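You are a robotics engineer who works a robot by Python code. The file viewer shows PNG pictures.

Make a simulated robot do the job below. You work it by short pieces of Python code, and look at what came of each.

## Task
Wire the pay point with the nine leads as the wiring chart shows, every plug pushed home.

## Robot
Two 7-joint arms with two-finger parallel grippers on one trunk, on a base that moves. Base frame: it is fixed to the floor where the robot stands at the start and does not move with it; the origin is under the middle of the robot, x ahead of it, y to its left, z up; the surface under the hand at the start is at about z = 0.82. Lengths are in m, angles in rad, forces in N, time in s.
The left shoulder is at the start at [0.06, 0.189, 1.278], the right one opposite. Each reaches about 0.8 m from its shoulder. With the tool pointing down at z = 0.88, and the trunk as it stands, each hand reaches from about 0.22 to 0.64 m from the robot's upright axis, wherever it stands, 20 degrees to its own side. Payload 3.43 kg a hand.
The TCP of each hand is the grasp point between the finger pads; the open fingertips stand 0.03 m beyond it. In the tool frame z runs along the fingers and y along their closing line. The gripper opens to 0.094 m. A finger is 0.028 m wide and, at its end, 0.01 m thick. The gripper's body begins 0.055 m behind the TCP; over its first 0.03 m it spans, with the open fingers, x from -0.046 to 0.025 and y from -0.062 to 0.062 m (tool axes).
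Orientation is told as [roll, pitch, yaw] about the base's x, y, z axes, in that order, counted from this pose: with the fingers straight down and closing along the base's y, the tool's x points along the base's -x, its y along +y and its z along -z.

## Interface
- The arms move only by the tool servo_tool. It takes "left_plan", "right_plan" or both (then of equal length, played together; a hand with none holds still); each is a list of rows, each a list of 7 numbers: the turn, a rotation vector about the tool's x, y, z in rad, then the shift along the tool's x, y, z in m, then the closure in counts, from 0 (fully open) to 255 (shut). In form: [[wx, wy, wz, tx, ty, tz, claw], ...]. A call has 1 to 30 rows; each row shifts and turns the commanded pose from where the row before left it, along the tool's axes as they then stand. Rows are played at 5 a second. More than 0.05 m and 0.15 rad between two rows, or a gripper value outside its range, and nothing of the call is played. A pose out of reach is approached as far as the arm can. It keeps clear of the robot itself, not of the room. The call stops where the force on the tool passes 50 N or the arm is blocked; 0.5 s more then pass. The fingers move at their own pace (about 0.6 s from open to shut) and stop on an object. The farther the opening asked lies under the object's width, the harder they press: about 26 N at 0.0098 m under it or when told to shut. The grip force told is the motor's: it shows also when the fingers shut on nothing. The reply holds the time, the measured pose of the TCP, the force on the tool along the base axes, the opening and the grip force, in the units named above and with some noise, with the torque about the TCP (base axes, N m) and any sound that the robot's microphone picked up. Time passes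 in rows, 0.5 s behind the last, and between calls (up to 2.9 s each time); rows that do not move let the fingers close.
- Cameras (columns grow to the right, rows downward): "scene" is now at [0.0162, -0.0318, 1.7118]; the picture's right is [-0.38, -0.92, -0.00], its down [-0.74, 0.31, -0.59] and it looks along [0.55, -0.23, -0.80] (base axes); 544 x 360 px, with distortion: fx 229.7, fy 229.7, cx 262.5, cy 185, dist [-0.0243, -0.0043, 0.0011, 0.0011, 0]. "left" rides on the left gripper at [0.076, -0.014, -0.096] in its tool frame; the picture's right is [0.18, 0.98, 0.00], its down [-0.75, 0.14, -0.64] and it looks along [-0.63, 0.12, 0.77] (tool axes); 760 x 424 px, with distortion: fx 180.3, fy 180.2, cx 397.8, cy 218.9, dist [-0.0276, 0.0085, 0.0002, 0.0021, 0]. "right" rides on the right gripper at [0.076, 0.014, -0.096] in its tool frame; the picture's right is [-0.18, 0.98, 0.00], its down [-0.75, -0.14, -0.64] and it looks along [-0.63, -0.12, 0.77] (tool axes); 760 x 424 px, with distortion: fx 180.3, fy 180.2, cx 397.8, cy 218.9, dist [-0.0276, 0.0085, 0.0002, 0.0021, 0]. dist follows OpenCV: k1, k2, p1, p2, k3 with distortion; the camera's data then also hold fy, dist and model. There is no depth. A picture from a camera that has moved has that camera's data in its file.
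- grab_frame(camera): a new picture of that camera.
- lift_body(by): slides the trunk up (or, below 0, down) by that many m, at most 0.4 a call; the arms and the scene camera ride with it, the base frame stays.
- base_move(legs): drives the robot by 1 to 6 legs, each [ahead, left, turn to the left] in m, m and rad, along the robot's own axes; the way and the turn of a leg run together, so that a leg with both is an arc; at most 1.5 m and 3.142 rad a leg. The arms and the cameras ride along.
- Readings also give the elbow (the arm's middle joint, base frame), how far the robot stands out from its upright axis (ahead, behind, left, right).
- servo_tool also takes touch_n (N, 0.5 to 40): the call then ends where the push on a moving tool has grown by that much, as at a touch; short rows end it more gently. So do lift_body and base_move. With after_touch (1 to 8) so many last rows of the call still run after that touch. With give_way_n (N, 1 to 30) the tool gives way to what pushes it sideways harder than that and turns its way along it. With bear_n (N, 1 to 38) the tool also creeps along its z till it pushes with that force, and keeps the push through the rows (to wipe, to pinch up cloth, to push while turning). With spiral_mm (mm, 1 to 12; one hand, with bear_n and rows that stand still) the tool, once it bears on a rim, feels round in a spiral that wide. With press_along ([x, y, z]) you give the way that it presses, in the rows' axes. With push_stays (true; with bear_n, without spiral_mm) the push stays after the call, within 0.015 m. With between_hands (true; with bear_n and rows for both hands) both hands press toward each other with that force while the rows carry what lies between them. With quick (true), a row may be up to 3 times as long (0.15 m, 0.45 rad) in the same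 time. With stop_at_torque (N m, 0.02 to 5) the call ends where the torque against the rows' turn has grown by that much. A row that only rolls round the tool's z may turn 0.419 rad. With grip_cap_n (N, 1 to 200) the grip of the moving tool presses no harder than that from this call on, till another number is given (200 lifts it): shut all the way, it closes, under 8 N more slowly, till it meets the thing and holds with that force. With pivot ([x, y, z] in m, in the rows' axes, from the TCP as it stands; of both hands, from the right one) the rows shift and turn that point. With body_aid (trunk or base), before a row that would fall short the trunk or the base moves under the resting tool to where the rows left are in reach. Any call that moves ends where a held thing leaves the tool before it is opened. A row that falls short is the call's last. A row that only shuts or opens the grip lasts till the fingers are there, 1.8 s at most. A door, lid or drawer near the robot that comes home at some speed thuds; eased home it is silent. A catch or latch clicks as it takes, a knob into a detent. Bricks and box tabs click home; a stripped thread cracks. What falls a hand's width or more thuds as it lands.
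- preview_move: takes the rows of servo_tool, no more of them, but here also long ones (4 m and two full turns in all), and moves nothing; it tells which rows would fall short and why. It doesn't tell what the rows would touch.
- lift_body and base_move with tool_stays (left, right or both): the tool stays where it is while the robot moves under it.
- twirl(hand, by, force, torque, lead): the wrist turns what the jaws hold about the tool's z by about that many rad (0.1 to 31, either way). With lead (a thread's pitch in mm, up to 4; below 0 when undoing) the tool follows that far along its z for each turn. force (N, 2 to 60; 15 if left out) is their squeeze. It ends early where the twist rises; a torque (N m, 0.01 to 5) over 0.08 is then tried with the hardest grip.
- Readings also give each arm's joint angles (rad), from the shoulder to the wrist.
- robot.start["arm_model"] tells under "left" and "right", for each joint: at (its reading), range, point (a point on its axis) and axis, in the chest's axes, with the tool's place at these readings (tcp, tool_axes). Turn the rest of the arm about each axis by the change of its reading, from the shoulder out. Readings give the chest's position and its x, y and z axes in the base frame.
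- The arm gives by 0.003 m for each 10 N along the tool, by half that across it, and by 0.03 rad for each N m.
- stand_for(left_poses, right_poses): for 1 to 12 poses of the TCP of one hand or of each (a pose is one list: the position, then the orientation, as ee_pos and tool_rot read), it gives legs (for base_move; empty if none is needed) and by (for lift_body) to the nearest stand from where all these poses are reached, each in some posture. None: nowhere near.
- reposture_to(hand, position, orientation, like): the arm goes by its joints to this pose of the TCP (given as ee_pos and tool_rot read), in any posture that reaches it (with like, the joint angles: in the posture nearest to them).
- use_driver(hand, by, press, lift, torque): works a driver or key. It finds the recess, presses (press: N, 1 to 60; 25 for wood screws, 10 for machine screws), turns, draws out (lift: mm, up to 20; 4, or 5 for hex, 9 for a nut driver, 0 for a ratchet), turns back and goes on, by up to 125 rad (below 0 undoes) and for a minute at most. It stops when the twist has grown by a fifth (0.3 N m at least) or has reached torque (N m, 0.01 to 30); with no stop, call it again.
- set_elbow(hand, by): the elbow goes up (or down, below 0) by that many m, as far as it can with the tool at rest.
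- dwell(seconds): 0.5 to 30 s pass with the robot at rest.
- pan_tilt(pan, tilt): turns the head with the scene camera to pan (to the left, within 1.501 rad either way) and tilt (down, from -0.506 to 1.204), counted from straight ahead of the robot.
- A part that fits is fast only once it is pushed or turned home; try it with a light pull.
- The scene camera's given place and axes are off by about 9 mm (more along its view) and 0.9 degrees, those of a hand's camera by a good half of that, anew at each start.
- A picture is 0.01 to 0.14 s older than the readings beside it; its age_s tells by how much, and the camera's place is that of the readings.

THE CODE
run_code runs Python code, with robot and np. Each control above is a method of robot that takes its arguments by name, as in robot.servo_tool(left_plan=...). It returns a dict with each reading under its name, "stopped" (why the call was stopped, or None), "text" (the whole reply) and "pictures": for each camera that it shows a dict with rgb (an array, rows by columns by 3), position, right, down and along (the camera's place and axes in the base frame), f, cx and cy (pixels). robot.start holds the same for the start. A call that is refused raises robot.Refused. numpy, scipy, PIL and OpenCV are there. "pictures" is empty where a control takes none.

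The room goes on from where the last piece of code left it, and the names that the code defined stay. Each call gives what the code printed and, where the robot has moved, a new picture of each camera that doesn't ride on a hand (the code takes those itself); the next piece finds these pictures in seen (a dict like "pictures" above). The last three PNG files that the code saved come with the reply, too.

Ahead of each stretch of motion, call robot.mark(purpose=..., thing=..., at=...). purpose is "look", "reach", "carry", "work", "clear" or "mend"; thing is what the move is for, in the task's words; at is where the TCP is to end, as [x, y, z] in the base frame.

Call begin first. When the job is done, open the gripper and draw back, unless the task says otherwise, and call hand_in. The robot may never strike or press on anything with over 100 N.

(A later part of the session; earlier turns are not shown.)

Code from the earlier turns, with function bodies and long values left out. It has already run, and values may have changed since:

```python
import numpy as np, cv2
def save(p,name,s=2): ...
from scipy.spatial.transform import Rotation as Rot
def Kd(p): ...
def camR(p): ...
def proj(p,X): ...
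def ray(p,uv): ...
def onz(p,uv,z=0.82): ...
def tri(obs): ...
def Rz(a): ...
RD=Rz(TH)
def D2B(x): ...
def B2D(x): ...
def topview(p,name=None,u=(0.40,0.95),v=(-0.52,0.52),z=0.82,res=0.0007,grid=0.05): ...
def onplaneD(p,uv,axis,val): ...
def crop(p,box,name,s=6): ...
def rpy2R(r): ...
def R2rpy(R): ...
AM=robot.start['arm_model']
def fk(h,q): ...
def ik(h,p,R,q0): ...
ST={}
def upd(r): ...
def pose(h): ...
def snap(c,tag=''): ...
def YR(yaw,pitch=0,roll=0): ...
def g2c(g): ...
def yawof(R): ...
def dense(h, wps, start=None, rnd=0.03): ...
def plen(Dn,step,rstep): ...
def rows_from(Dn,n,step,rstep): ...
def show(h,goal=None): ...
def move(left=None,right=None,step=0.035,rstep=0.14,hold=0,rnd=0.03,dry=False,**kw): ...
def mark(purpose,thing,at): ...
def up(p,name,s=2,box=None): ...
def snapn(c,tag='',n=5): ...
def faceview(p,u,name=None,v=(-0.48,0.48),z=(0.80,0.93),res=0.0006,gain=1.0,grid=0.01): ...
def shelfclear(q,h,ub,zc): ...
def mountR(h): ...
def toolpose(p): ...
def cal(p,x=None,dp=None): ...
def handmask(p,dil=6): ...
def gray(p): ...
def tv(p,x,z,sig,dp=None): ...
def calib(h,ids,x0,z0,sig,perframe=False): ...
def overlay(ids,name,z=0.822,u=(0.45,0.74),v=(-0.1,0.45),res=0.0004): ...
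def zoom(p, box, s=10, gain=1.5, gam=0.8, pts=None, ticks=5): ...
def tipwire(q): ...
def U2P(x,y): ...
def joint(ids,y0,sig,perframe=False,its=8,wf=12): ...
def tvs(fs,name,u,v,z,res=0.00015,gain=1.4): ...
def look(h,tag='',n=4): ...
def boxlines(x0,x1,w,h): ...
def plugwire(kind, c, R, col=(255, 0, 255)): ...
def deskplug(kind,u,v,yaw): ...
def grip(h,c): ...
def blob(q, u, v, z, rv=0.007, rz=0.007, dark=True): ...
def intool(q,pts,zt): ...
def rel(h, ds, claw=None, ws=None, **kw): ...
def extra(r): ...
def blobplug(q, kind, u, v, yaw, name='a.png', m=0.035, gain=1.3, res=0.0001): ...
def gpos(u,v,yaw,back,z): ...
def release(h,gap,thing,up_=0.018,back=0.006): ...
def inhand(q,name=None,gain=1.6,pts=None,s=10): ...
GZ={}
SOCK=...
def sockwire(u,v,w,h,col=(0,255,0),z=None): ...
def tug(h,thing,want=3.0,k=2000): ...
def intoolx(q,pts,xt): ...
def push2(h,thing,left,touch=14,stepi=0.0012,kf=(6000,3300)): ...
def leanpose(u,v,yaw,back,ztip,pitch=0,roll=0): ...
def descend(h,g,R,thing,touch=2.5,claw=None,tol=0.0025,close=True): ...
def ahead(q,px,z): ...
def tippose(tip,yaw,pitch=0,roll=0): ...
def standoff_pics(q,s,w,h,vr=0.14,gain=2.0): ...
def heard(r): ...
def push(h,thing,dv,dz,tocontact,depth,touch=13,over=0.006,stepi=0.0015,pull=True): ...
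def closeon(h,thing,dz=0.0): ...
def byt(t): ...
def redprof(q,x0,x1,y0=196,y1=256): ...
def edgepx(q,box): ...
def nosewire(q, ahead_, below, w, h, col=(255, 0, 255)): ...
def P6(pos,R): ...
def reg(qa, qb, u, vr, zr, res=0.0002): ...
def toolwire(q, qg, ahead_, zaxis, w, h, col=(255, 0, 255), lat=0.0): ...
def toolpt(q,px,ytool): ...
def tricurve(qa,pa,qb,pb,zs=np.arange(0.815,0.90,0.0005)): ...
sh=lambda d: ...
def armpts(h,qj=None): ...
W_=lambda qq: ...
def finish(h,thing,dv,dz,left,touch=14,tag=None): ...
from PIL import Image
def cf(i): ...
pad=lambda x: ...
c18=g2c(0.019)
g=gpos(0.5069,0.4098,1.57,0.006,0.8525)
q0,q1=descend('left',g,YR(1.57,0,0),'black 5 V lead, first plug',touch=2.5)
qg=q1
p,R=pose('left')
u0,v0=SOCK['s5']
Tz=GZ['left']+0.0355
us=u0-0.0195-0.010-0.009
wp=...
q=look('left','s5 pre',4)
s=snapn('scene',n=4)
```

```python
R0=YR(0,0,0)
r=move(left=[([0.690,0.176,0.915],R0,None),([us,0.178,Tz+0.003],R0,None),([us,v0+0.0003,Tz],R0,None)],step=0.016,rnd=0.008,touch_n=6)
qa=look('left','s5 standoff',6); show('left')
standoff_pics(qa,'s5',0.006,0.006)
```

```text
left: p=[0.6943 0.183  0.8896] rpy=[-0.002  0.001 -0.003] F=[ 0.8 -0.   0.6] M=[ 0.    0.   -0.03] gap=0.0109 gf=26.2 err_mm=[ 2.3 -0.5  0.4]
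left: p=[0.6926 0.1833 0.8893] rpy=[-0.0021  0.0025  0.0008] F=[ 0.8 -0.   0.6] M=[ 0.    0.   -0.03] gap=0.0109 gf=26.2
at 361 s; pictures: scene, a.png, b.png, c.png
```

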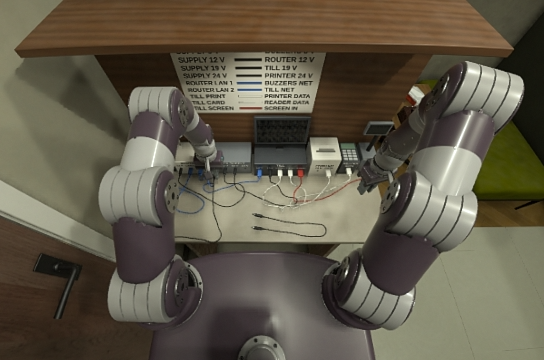

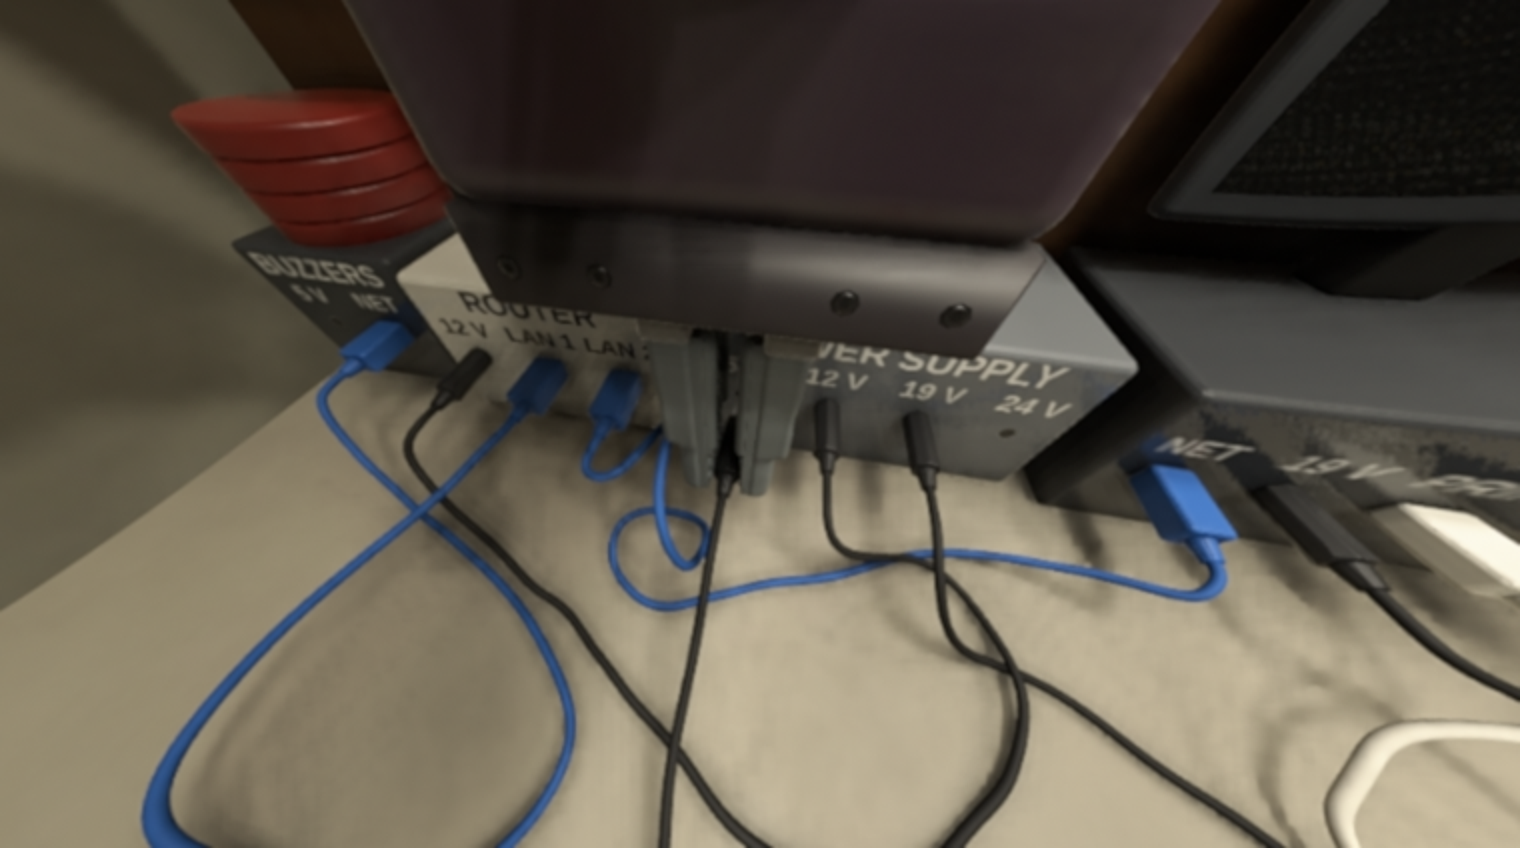

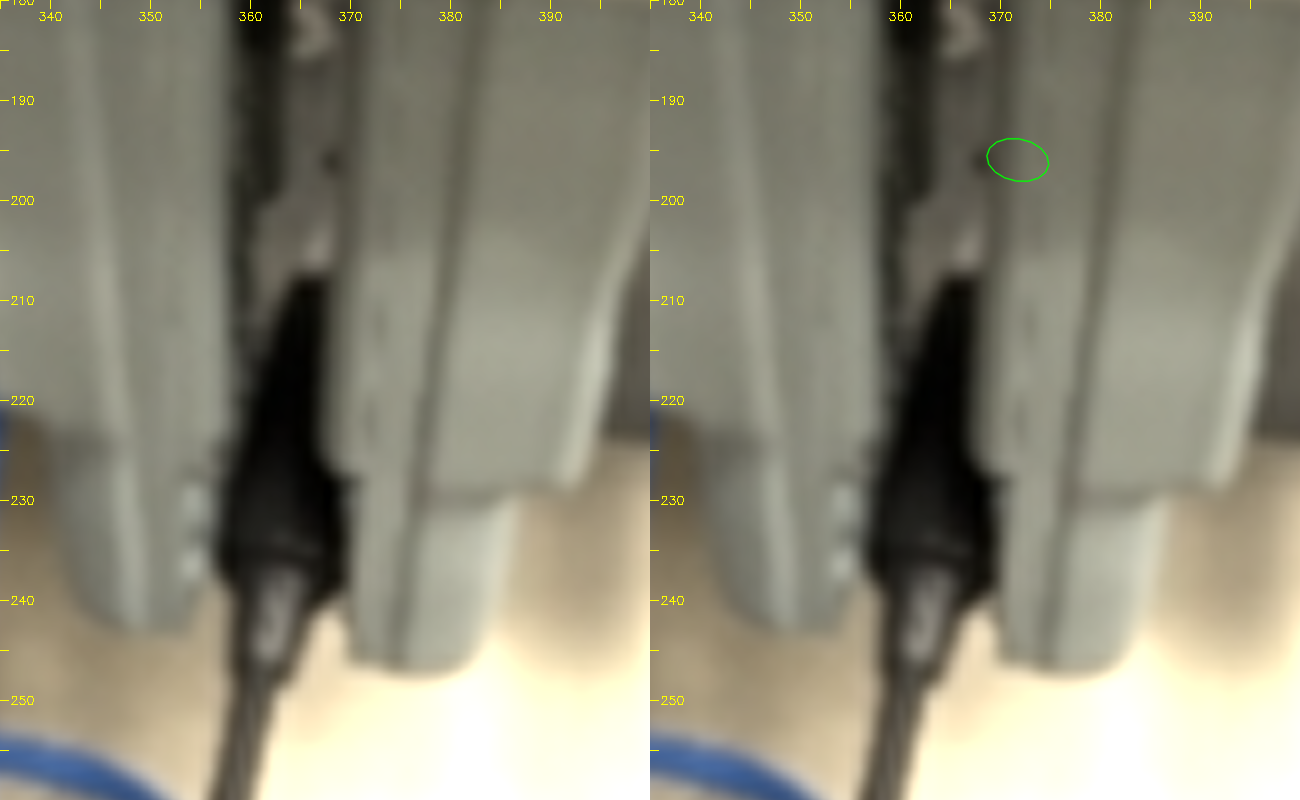

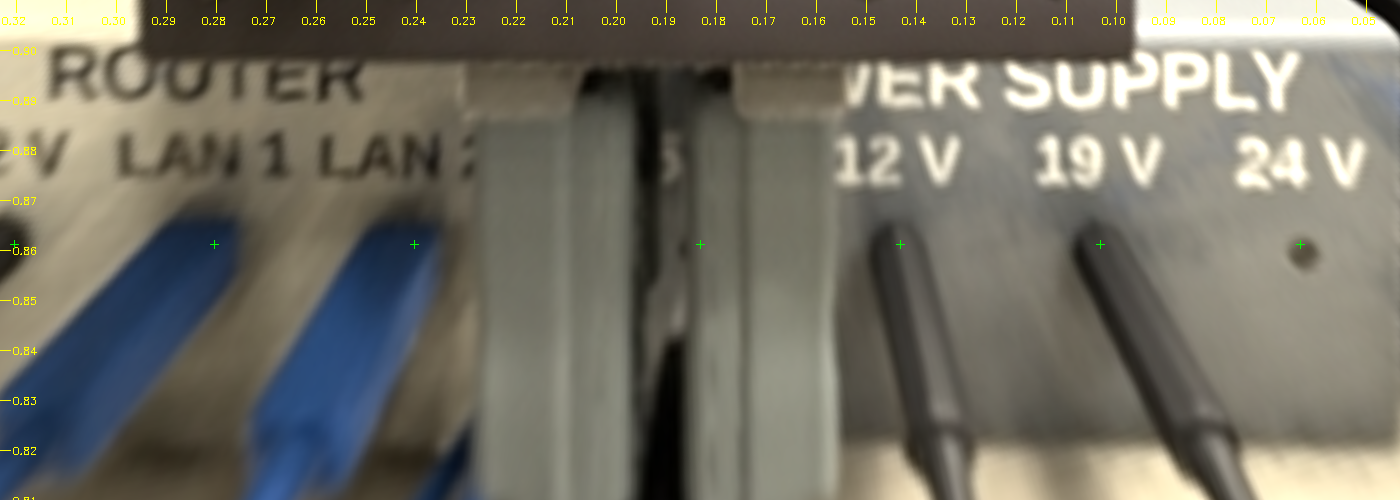

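```python
ims=[]
for gi,si,di,s in ((35,39,42,'r12'),(62,63,65,'s12'),(80,81,83,'s19'),(113,114,116,'t19')):
    G,S,D=cf(gi),cf(si),cf(di); u,v=SOCK[s]
    print(s,'grip z',B2D(G['T'])[2].round(4),np.round(R2rpy(RD.T@G['R']),3),'standoff',np.round((B2D(S['T'])-[u,v,0])*1000,1),'done',np.round((B2D(D['T'])-[u,v,0])*1000,1), 'gap',G['gap'])
    ims.append(zoom(S,(358,185,378,215),s=15,gain=2.4,pts=sockwire(u,v,0.006,0.006)+toolwire(S,G,0.0296,0.8255,0.0055,0.0055,lat=0.0005)))
u,v=SOCK['s5']
ims.append(zoom(qa,(358,185,378,215),s=15,gain=2.4,pts=sockwire(u,v,0.006,0.006)+toolwire(qa,qg,0.0296,0.8255,0.0055,0.0055,lat=0.0005)))
Image.fromarray(np.hstack(ims)).save('a.png')
for i in (63,65,81,83): print(i,blob(cf(i),0.7305,0.0632,0.861,0.006,0.006)[1:],blob(cf(i),0.7305,0.1832,0.861,0.006,0.006)[1:])
print(blob(qa,0.7305,0.0632,0.861,0.006,0.006)[1:])
```

```text
r12 grip z 0.8542 [-0.    -0.003 -1.122] standoff [-35.3   1.1 885.3] done [-18.1  -0.3 889.7] gap 0.0106
s12 grip z 0.854 [ 0.011  0.007 -1.13 ] standoff [-39.7  -1.5 887.7] done [-22.1  -0.2 889.6] gap 0.011
s19 grip z 0.8539 [-0.001  0.003  1.572] standoff [-39.2  -0.3 888.2] done [-19.4   0.4 890.5] gap 0.0108
t19 grip z 0.8535 [-0.003 -0.003  2.202] standoff [-40.6   0.8 887.2] done [-19.9  -0.5 889.5] gap 0.0106
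63 (np.float64(0.06102476285302911), np.float64(0.8592980303691209)) (np.float64(0.18931006301298936), np.float64(0.8587836880101618))
65 (np.float64(0.060630705260205135), np.float64(0.8579897544160231)) (np.float64(0.18303666063281934), np.float64(0.8596399193987897))
81 (np.float64(0.062220618060398886), np.float64(0.8596453773229775)) (np.float64(0.18394335984785784), np.float64(0.8612981933258919))
83 (np.float64(0.06294692416079846), np.float64(0.8611931916471963)) (np.float64(0.18411848618956558), np.float64(0.8629781114267331))
(np.float64(0.06253109367933718), np.float64(0.8592851506624621))
at 361 s; pictures: a.png
```

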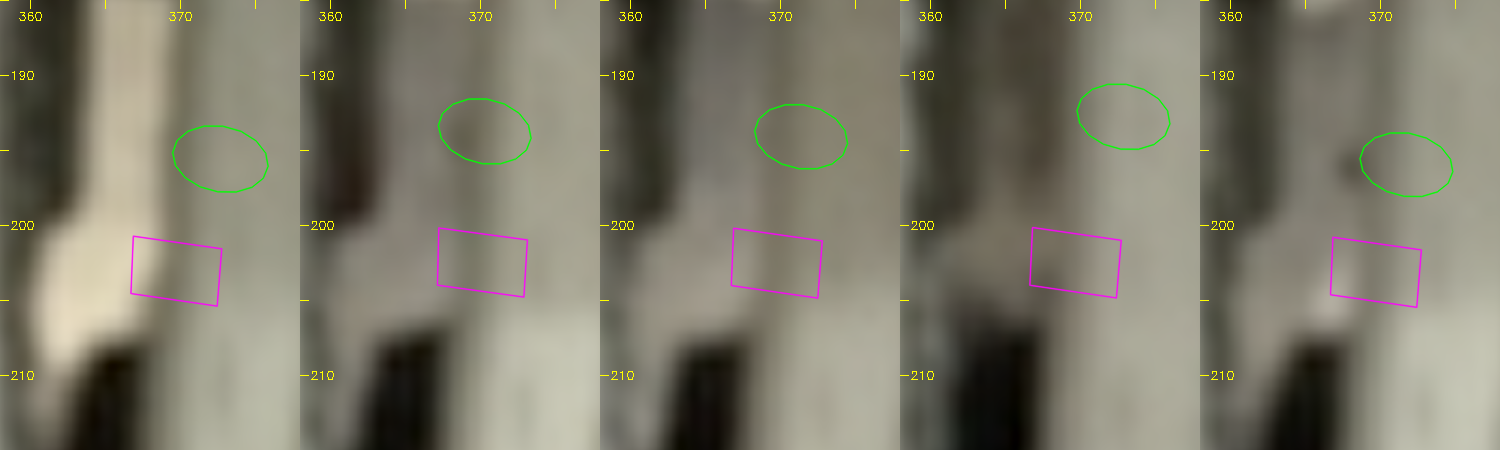

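```python
q=push('left','black plug in SUPPLY 5 V',0.0002,0.0003,0.0082,0.010)
Image.fromarray(np.hstack([inhand(qa,gain=2),inhand(q,gain=2)])).save('a.png')
up(q,'b.png')
```

```text
>> None | heard: snap
left: p=[0.7123 0.1824 0.8895] rpy=[-0.002  0.02  -0.001] F=[-12.2   1.   -0.4] M=[0.02 0.27 0.03] gap=0.0109 gf=26.1
went [19.7 -0.9  0.2] of 18.2
left: p=[0.712  0.1842 0.8899] rpy=[-0.0003  0.0191 -0.0011] F=[-12.2   1.   -0.4] M=[0.02 0.27 0.03] gap=0.0109 gf=26.1
left: p=[0.7119 0.1825 0.8891] rpy=[-0.001  0.001 -0.001] F=[ 1.5  1.3 -3.8] M=[0.02 0.03 0.05] gap=0.0109 gf=26.2
left: p=[0.7118 0.1832 0.8909] rpy=[-0.0023  0.0011 -0.0022] F=[ 1.5  1.3 -3.8] M=[0.02 0.03 0.05] gap=0.0109 gf=26.2
at 366 s; pictures: scene, a.png, b.png
```

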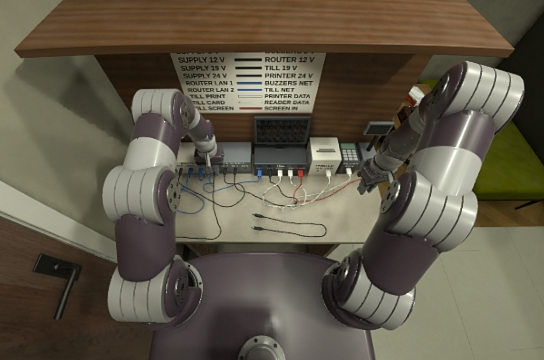

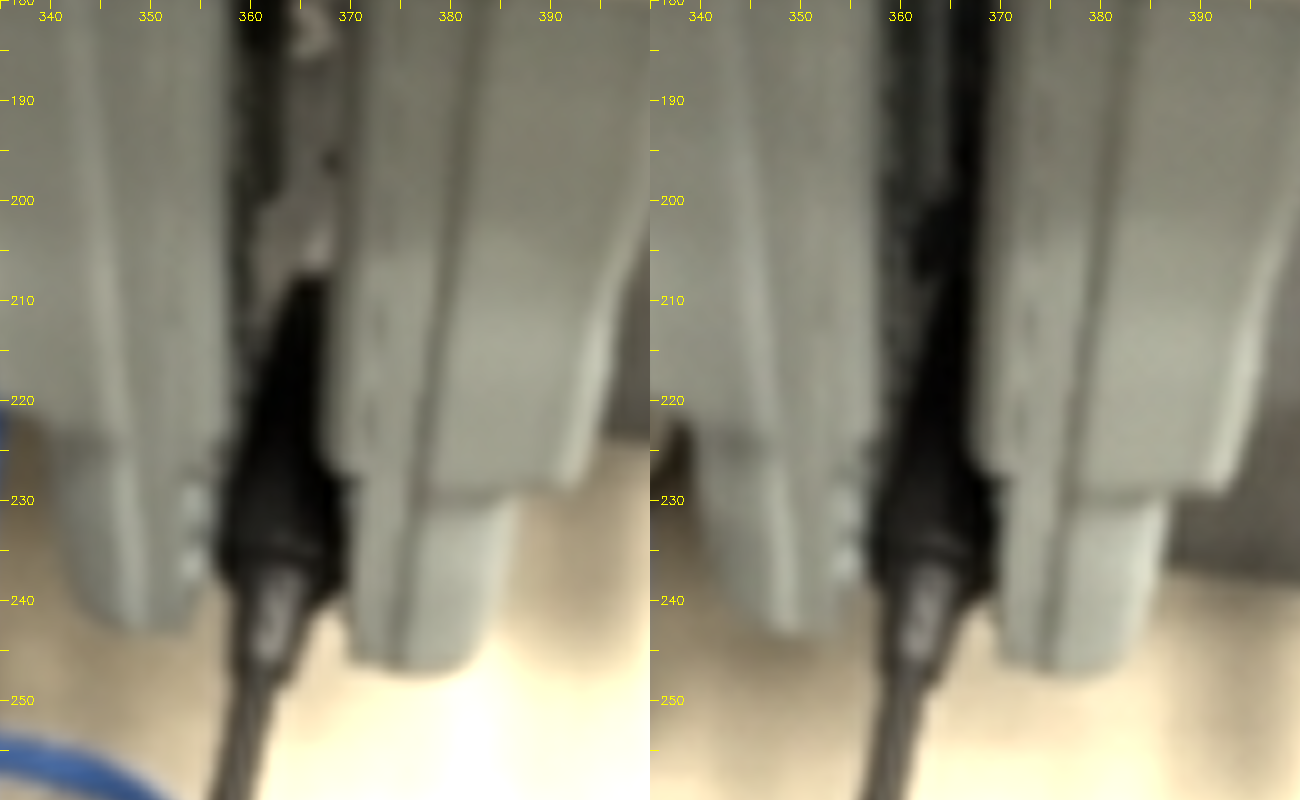

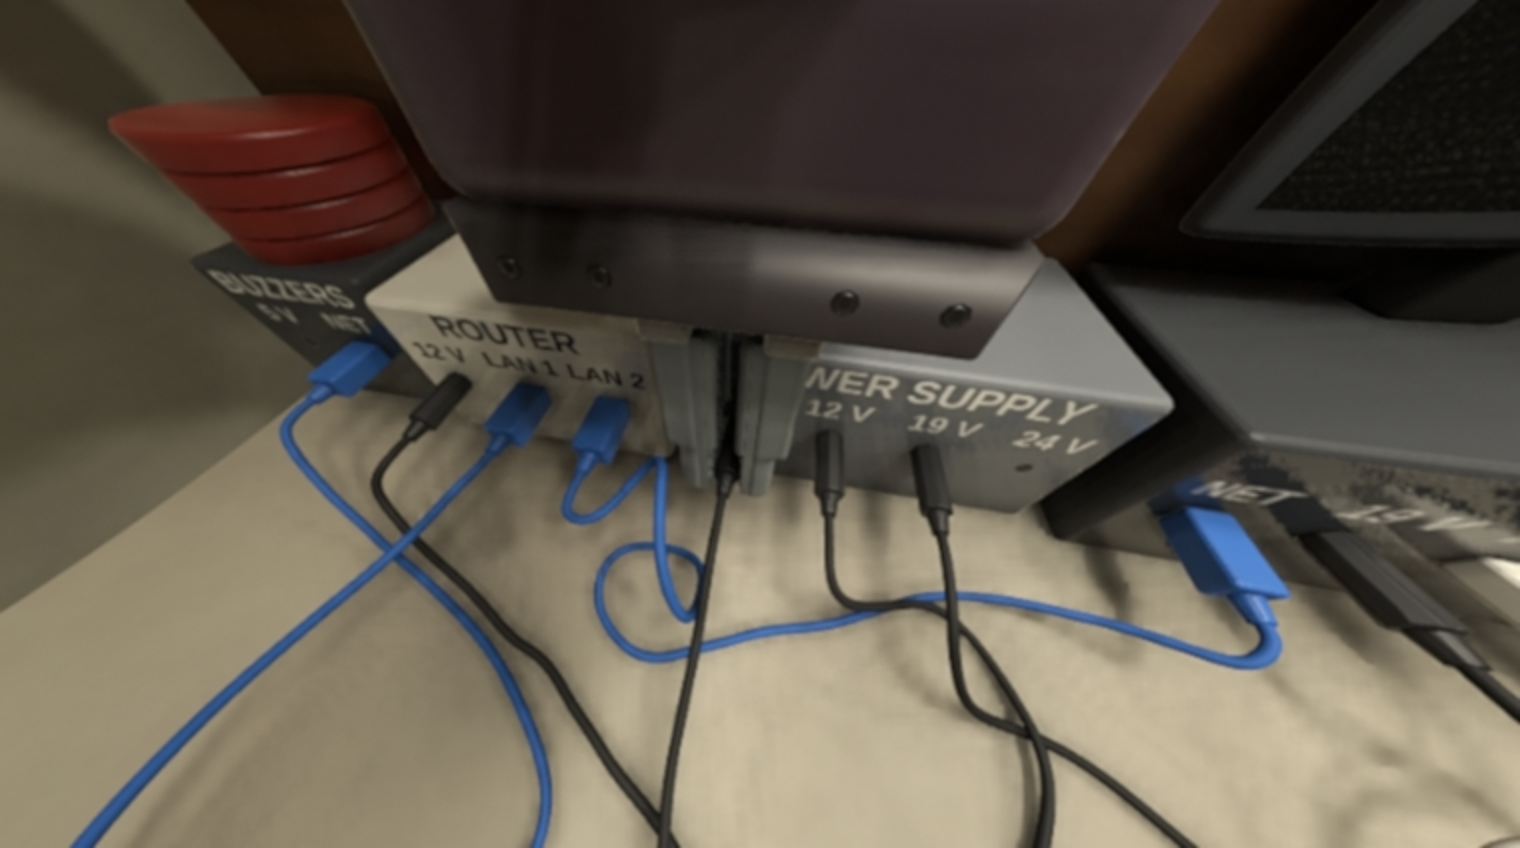

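```python
for i in (181,182,192,193,194,195):
    f=cf(i); print(i,f['tag'],B2D(f['T']),np.round(R2rpy(RD.T@f['R']),3))
w0=release('left',0.019,'black plug in SUPPLY 5 V',up_=0.022,back=0.004)
g,Rg=leanpose(0.4622,0.4105,1.57,0.006,0.8232,pitch=-0.13); print(g,Rg[:,2])
mark('reach','black 5 V lead, second plug',g)
wp=w0+[([0.695,0.183,0.945],YR(0.05,0,0),None),([0.60,0.265,0.95],YR(0.7,-0.06,0),None),(g+[0.02,-0.02,0.06],YR(1.42,-0.13,0),None),(g+[0,0,0.024],Rg,None)]
move(left=wp,step=0.028,rnd=0.025,dry=True)
r=move(left=wp,step=0.028,rnd=0.025)
print(np.round(armpts('left')[0],3))
q=look('left','blackA near hover',4); up(q,'b.png'); print(B2D(q['T']))
blobplug(q,'black',0.4622,0.4105,1.57,name='a.png');
```

```text
181 blue lead, near plug down [ 0.5563 -0.1342  0.8532] [ 0.    -0.134  1.532]
182 blue lead, near plug grip [ 0.5563 -0.1342  0.8535] [ 0.001 -0.135  1.532]
192 bnet_standoff [0.6975 0.3816 0.8903] [-0.002 -0.134  0.003]
193 bnet near [0.7048 0.38   0.8904] [-0.003 -0.135  0.004]
194 blue plug in BUZZERS NET [0.7177 0.3799 0.89  ] [-0.006 -0.126  0.004]
195 blue plug in BUZZERS NET done [0.7174 0.3793 0.8886] [-0.004 -0.135  0.002]
[0.4622 0.4006 0.8529] [ 0.0001  0.1296 -0.9916]
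17 rows
every row is in reach
left: p=[0.4628 0.4018 0.8749] rpy=[-0.001 -0.131  1.569] F=[-0.2 -0.9  0. ] M=[0.02 0.03 0.02] gap=0.0187 gf=0.1 err_mm=[ 0.6  1.2 -2. ]
[[0.259 0.189 1.099]
 [0.259 0.189 1.199]
 [0.277 0.206 1.356]
 [0.395 0.315 1.337]
 [0.433 0.35  1.259]
 [0.46  0.376 1.079]
 [0.461 0.384 1.01 ]]
[0.4612 0.4001 0.8754]
at 371 s; pictures: scene, b.png, a.png
```

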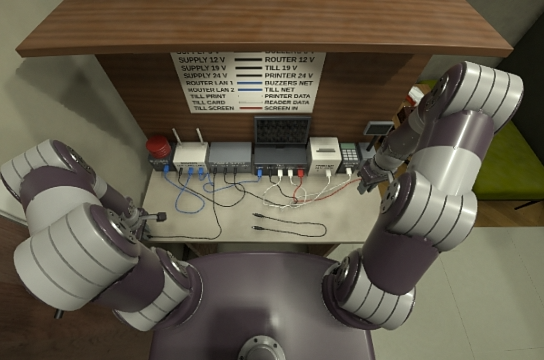

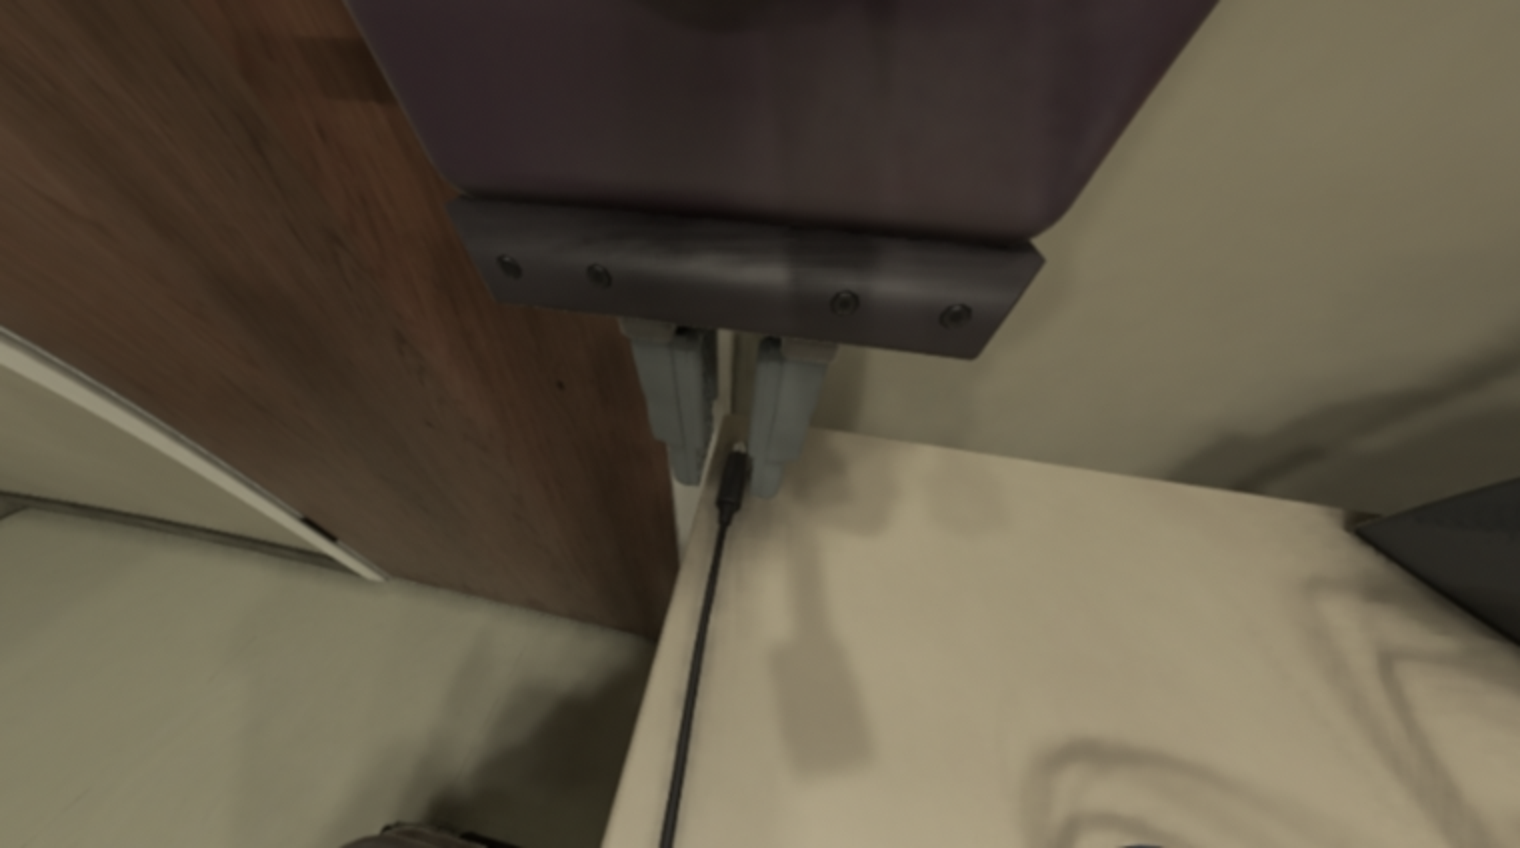

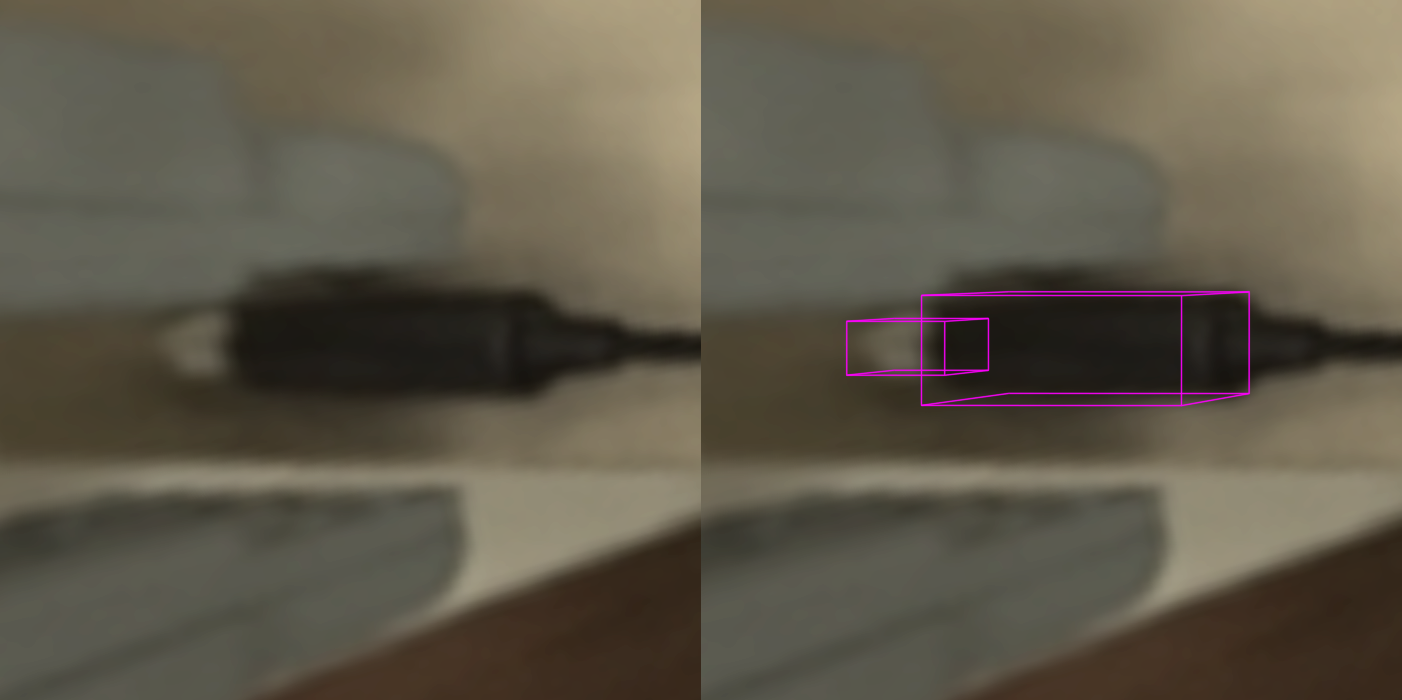

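```python
g,Rg=leanpose(0.4633,0.4102,1.575,0.006,0.8238,pitch=-0.13); print(g)
q0,q1=descend('left',g,Rg,'black 5 V lead, second plug',touch=2.5)
qg=q1
Image.fromarray(np.hstack([inhand(q0,gain=2),inhand(q1,gain=2),inhand(cf(182),gain=2)])).save('a.png')
```

```text
[0.4633 0.4003 0.8535]
left: p=[0.4623 0.4016 0.854 ] rpy=[-0.001 -0.13   1.576] F=[ 0.  -1.1 -0.4] M=[ 0.    0.   -0.01] gap=0.0187 gf=0.1 err_mm=[-1.   1.3  0.5]
left: p=[0.4622 0.4013 0.8531] rpy=[-0.0005 -0.1295  1.5752] F=[ 0.  -1.1 -0.4] M=[ 0.    0.   -0.01] gap=0.0187 gf=0.1
left: p=[0.4623 0.4018 0.8543] rpy=[-0.001 -0.13   1.576] F=[0.5 1.  0. ] M=[-0.02  0.   -0.03] gap=0.0108 gf=26.0
left: p=[0.4622 0.4015 0.8534] rpy=[ 0.0003 -0.1294  1.5751] F=[0.5 1.  0. ] M=[-0.02  0.   -0.03] gap=0.0108 gf=26.0
grasp z 0.8537061704998972 goal 0.8535468568114436
at 373 s; pictures: scene, a.png
```

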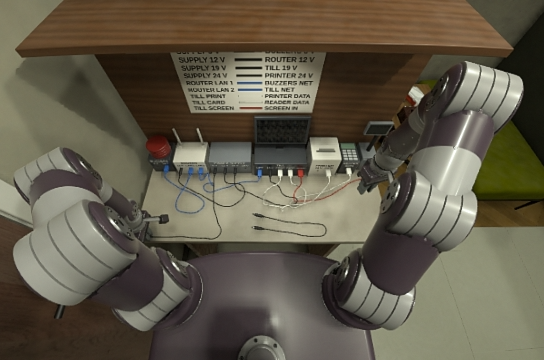

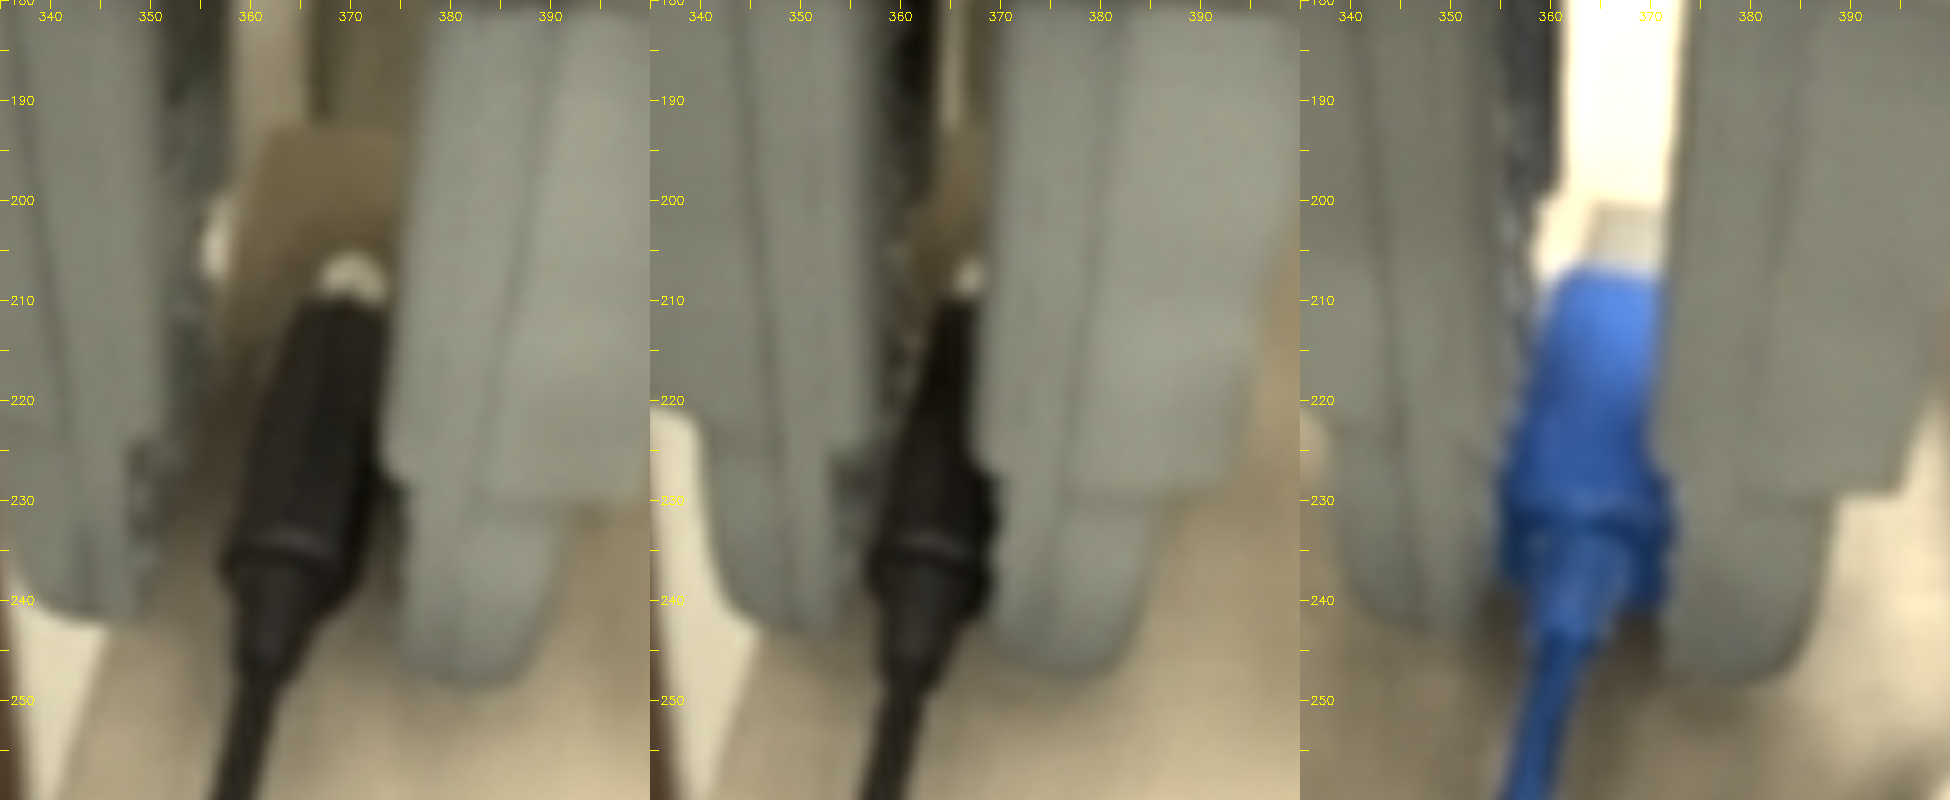

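```python
ah=ahead(q1,[(366,209.3)],0.831)[0,0]; print(ah, ahead(cf(182),[(366,206.5)],0.831))
p,R=pose('left'); u0,v0=SOCK['b5']; v0=0.4205; Tz=GZ['left']+0.0358; us=u0-ah-0.010-0.009
mark('carry','black 5 V lead, second plug to BUZZERS 5 V',[us,v0,Tz])
R0=YR(0,-0.13,0)
wp=[(p+[0.004,-0.004,0.035],R,None),([0.53,0.392,0.925],YR(1.0,-0.13,0),None),([0.615,0.408,0.922],YR(0.3,-0.13,0),None),([us-0.03,v0,Tz+0.008],R0,None)]
move(left=wp+[([us+0.022,v0,Tz],R0,None)],step=0.028,rnd=0.025,dry=True)
r=move(left=wp,step=0.028,rnd=0.025)
print(np.round(armpts('left')[0],3))
qp=look('left','b5 pre',6); up(qp,'b.png'); print(B2D(qp['T']))
s=snapn('scene',n=4); topview(s,'a.png');
```

```text
0.021654798609610545 [[ 0.0255  0.0028 -0.0225]]
17 rows
every row is in reach
  >> stopped in row 15 (left hand): the arm was blocked; the commanded pose is now the measured one | the left wrist leant on something, up to 33 N | stops so far: 1 | stopped in row 15 (left hand): the arm was blocked; the commanded pose is now the measured one
left: p=[0.6406 0.4343 0.9017] rpy=[-0.4756 -0.5888  0.4578] F=[ 0.5  0.2 -0.7] M=[-0.01 -0.02 -0.02] gap=0.0108 gf=26.1 err_mm=[-31.5  13.8   4.2]
[[0.26  0.189 1.099]
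 [0.26  0.189 1.199]
 [0.359 0.292 1.268]
 [0.465 0.402 1.322]
 [0.508 0.447 1.252]
 [0.551 0.491 1.079]
 [0.581 0.471 1.019]]
[0.6399 0.4331 0.9032]
at 376 s; pictures: scene, b.png, a.png
```

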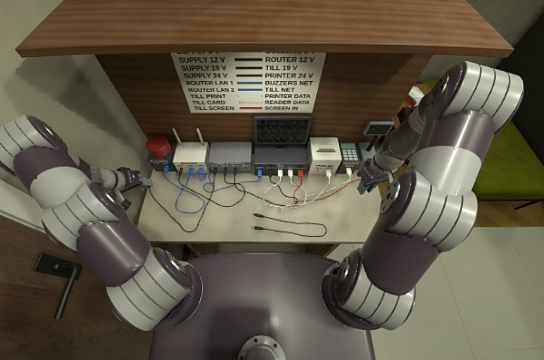

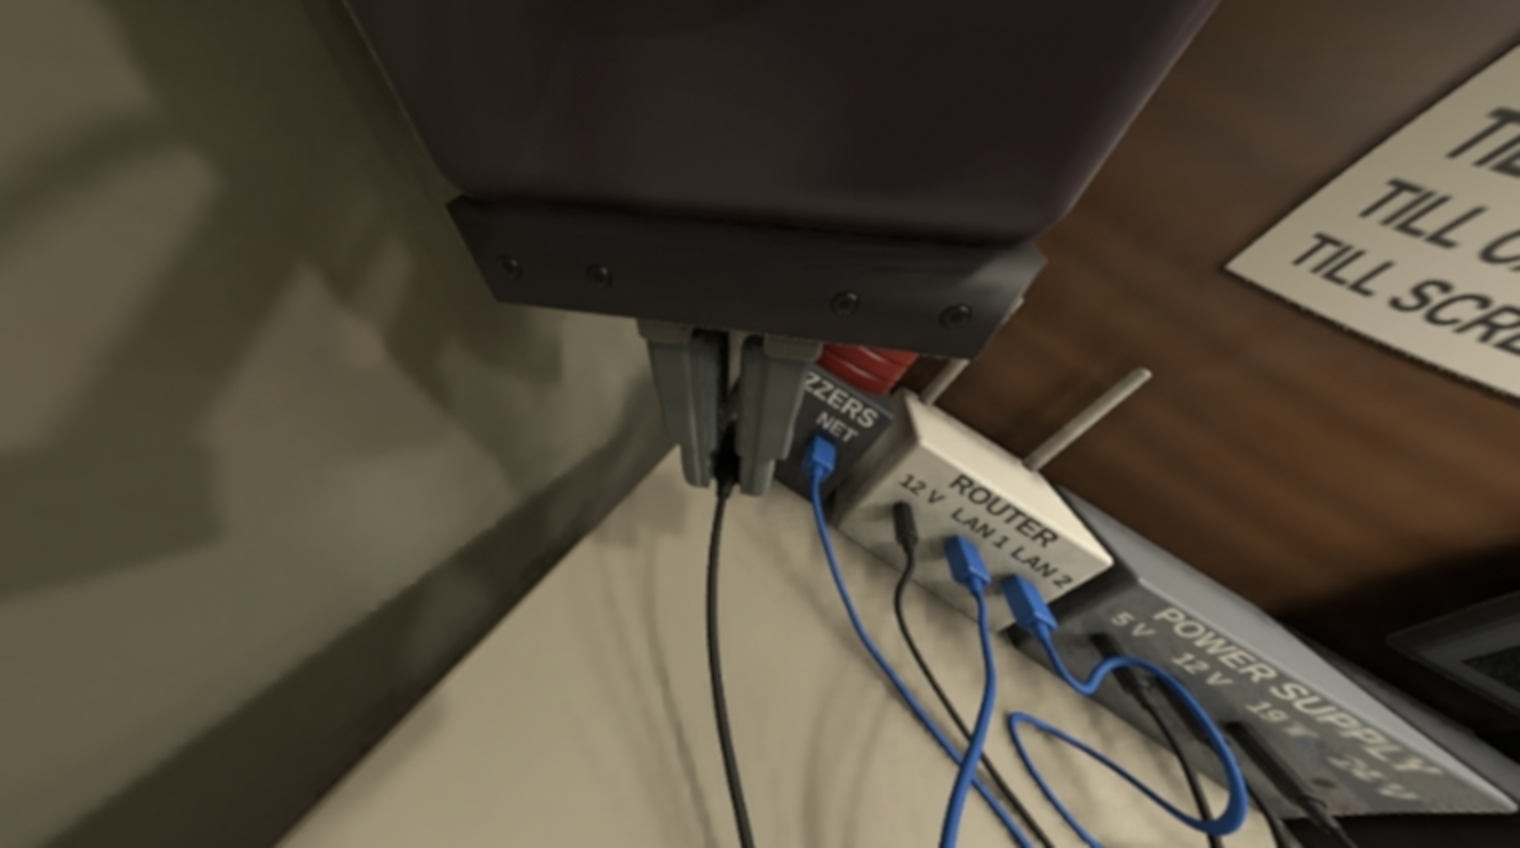

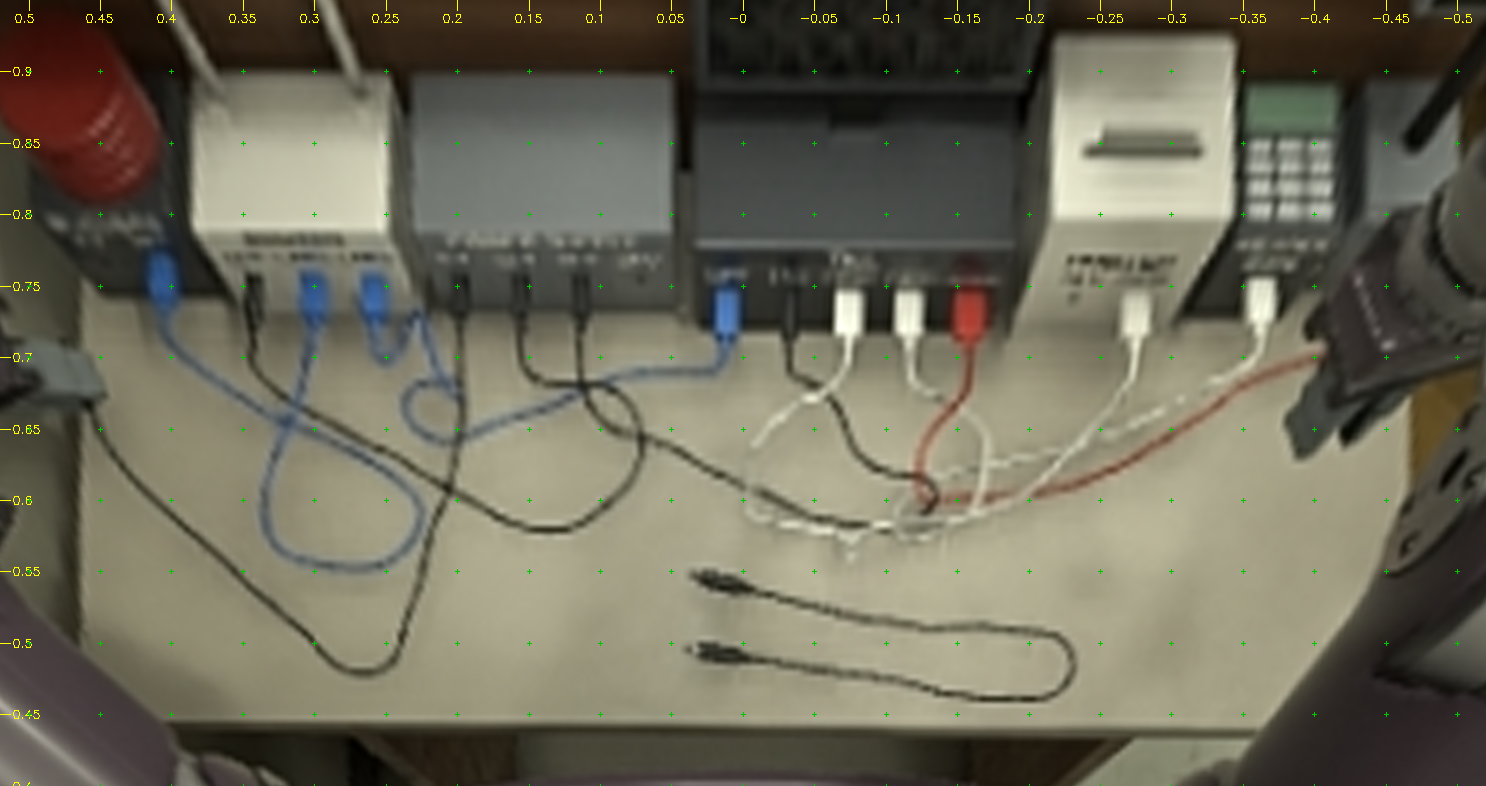

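```python
from scipy.optimize import least_squares
def toolD(h,qj):
    t,Rr,pts=fk(h,qj); C=np.array(ST['chest position']); A=np.array(ST['chest axes'])
    return B2D(C+t@A), RD.T@(A.T@Rr), B2D(C+pts@A)
def ik(h,p,R,q0,wreg=0.003,wq=None):
    rng=np.array(AM[h]['range']); wq=np.ones(7) if wq is None else wq
    def f(q):
        t,Rr,_=toolD(h,q); return np.r_[(t-p)*10,Rot.from_matrix(R.T@Rr).as_rotvec(),wreg*wq*(q-q0)]
    s=least_squares(f,np.clip(q0,rng[:,0]+1e-3,rng[:,1]-1e-3),bounds=(rng[:,0],rng[:,1])); return s.x,np.abs(s.fun[:6]).max()
qn=np.array(ST['left_joint angles']); t,Rr,pts=toolD('left',qn); p,R=pose('left'); print(t,p,Rot.from_matrix(R.T@Rr).as_rotvec())
def corners(t,Rr):
    L=[[x,y,z] for x in(-0.046,0.025) for y in(-0.062,0.062) for z in(-0.055,-0.1)]+[[0.1,-0.014,-0.096],[0,0,0.03],[-0.033,0,0.03]]
    return t+np.array(L)@Rr.T
def rep(qj):
    t,Rr,pts=toolD('left',qj); c=corners(t,Rr)
    print(np.round(qj,2),'tcp',np.round(t,3),'wrist',np.round(pts[5],3),'elb',np.round(pts[3],3),'max v grip',c[:,1].max().round(3),'max u',c[:,0].max().round(3),'min z',c[:,2].min().round(3))
rep(qn)
p1=p+[-0.02,-0.06,0.045]; q1_,e=ik('left',p1,R,qn); print(e); rep(q1_)
qt,e=ik('left',np.array([0.645,0.395,0.945]),YR(0,-0.13,0),np.array([0.45,1.1,0.1,1.7,0.1,0.4,-0.4])); print(e)
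for s_ in np.linspace(0,1,9): rep(q1_+(qt-q1_)*s_)
print('final'); 
for P_ in ([0.675,0.4205,0.897],[0.70,0.4205,0.8895],[0.721,0.4205,0.8895]):
    qq,e=ik('left',np.array(P_),YR(0,-0.13,0),qt); rep(qq)
print('planned path as it was')
qq,e=ik('left',np.array([0.4622,0.4015,0.8537]),YR(1.575,-0.13,0),np.array([0.74,0.15,0.5,2.2,-1.2,0.15,-1]));rep(qq)
for P_,y in (([0.466,0.398,0.889],1.575),([0.50,0.395,0.907],1.29),([0.53,0.392,0.925],1.0),([0.57,0.40,0.924],0.65),([0.615,0.408,0.922],0.3)):
    qq,e=ik('left',np.array(P_),YR(y,-0.13,0),qq); rep(qq)
```

```text
[0.6396 0.4333 0.9032] [0.6399 0.4331 0.9032] [0.001  0.2589 0.0014]
[ 0.81  1.12 -0.11  1.78 -1.94 -0.57  1.48] tcp [0.64  0.433 0.903] wrist [0.551 0.491 1.079] elb [0.465 0.402 1.322] max v grip 0.532 max u 0.682 min z 0.877
2.677248562068264e-05
[ 0.78  0.83  0.14  2.11 -1.13 -0.71  0.69] tcp [0.62  0.373 0.948] wrist [0.488 0.413 1.1  ] elb [0.451 0.376 1.367] max v grip 0.466 max u 0.664 min z 0.926
6.390261179647273e-05
[ 0.78  0.83  0.14  2.11 -1.13 -0.71  0.69] tcp [0.62  0.373 0.948] wrist [0.488 0.413 1.1  ] elb [0.451 0.376 1.367] max v grip 0.466 max u 0.664 min z 0.926
[ 0.75  0.8   0.18  2.05 -0.91 -0.59  0.46] tcp [0.627 0.406 0.942] wrist [0.501 0.413 1.104] elb [0.454 0.37  1.369] max v grip 0.482 max u 0.67 min z 0.918
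[ 0.73  0.78  0.21  2.   -0.7  -0.47  0.23] tcp [0.628 0.433 0.938] wrist [0.514 0.413 1.108] elb [0.458 0.363 1.37 ] max v grip 0.497 max u 0.671 min z 0.914
[ 0.7   0.76  0.24  1.95 -0.48 -0.35  0.  ] tcp [0.625 0.45  0.937] wrist [0.528 0.411 1.113] elb [0.461 0.356 1.371] max v grip 0.507 max u 0.667 min z 0.911
[ 0.67  0.73  0.28  1.89 -0.26 -0.24 -0.22] tcp [0.621 0.457 0.935] wrist [0.541 0.41  1.118] elb [0.464 0.349 1.372] max v grip 0.51 max u 0.663 min z 0.909
[ 0.64  0.71  0.31  1.84 -0.04 -0.12 -0.45] tcp [0.619 0.454 0.935] wrist [0.554 0.407 1.124] elb [0.466 0.342 1.373] max v grip 0.506 max u 0.66 min z 0.907
[ 0.61  0.68  0.34  1.78  0.17  0.   -0.68] tcp [0.621 0.442 0.936] wrist [0.567 0.404 1.13 ] elb [0.468 0.335 1.374] max v grip 0.496 max u 0.661 min z 0.907
[ 0.59  0.66  0.37  1.73  0.39  0.12 -0.91] tcp [0.63  0.421 0.939] wrist [0.58  0.4   1.136] elb [0.47  0.327 1.375] max v grip 0.479 max u 0.669 min z 0.91
[ 0.56  0.64  0.41  1.68  0.61  0.24 -1.14] tcp [0.645 0.395 0.945] wrist [0.592 0.395 1.143] elb [0.472 0.32  1.376] max v grip 0.457 max u 0.685 min z 0.916
final
[ 0.57  0.87  0.35  1.48  0.56  0.26 -1.1 ] tcp [0.675 0.42  0.897] wrist [0.622 0.42  1.095] elb [0.498 0.341 1.324] max v grip 0.483 max u 0.715 min z 0.868
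[ 0.54  0.96  0.29  1.4   0.46  0.3  -0.96] tcp [0.7  0.42 0.89] wrist [0.647 0.42  1.088] elb [0.51  0.338 1.308] max v grip 0.483 max u 0.74 min z 0.861
[ 0.52  1.01  0.25  1.32  0.37  0.35 -0.85] tcp [0.721 0.42  0.89 ] wrist [0.668 0.421 1.088] elb [0.518 0.335 1.298] max v grip 0.483 max u 0.761 min z 0.861
planned path as it was
[ 0.67  0.69  0.65  1.95  0.59 -0.37  0.33] tcp [0.462 0.402 0.854] wrist [0.462 0.349 1.052] elb [0.467 0.352 1.324] max v grip 0.441 max u 0.524 min z 0.825
[ 0.65  0.61  0.56  2.07  0.7  -0.33  0.24] tcp [0.466 0.398 0.889] wrist [0.466 0.345 1.087] elb [0.459 0.34  1.36 ] max v grip 0.438 max u 0.528 min z 0.86
[ 0.61  0.59  0.48  2.09  0.64 -0.28  0.05] tcp [0.5   0.395 0.907] wrist [0.485 0.344 1.105] elb [0.461 0.328 1.376] max v grip 0.441 max u 0.568 min z 0.878
[ 0.59  0.57  0.42  2.09  0.54 -0.2  -0.13] tcp [0.53  0.392 0.925] wrist [0.501 0.348 1.123] elb [0.458 0.319 1.391] max v grip 0.451 max u 0.599 min z 0.896
[ 0.59  0.58  0.46  1.93  0.18 -0.09 -0.12] tcp [0.57  0.4   0.924] wrist [0.528 0.368 1.122] elb [0.461 0.323 1.382] max v grip 0.468 max u 0.632 min z 0.895
[ 0.59  0.95 -0.14  2.09 -1.42 -0.07  1.14] tcp [0.615 0.408 0.922] wrist [0.565 0.392 1.12 ] elb [0.483 0.338 1.375] max v grip 0.476 max u 0.662 min z 0.893
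at 376 s; pictures: none, as the robot has not moved
```

```python
print(R0)
import types
used=set()
for k,f in list(globals().items()):
    if isinstance(f,types.FunctionType) and f.__globals__ is globals():
        def names(c):
            s=set(c.co_names)
            for x in c.co_consts:
                if isinstance(x,types.CodeType): s|=names(x)
            return s
        used|={n for n in names(f.__code__) if n in globals() and not isinstance(globals()[n],(types.FunctionType,types.ModuleType,type))}
print(sorted(used))
```

```text
[[-0.9916  0.      0.1296]
 [ 0.      1.      0.    ]
 [-0.1296  0.     -0.9916]]
['AM', 'CAL', 'CLAW', 'DIM', 'FOBS', 'FR', 'GZ', 'H', 'MR', 'MT', 'R', 'R0', 'RD', 'SOCK', 'ST', 'T', 'UU', 'VV', 'ZD', 'ZS', 'okm', 'qg', 'robot', 'x']
at 376 s; pictures: none, as the robot has not moved
```

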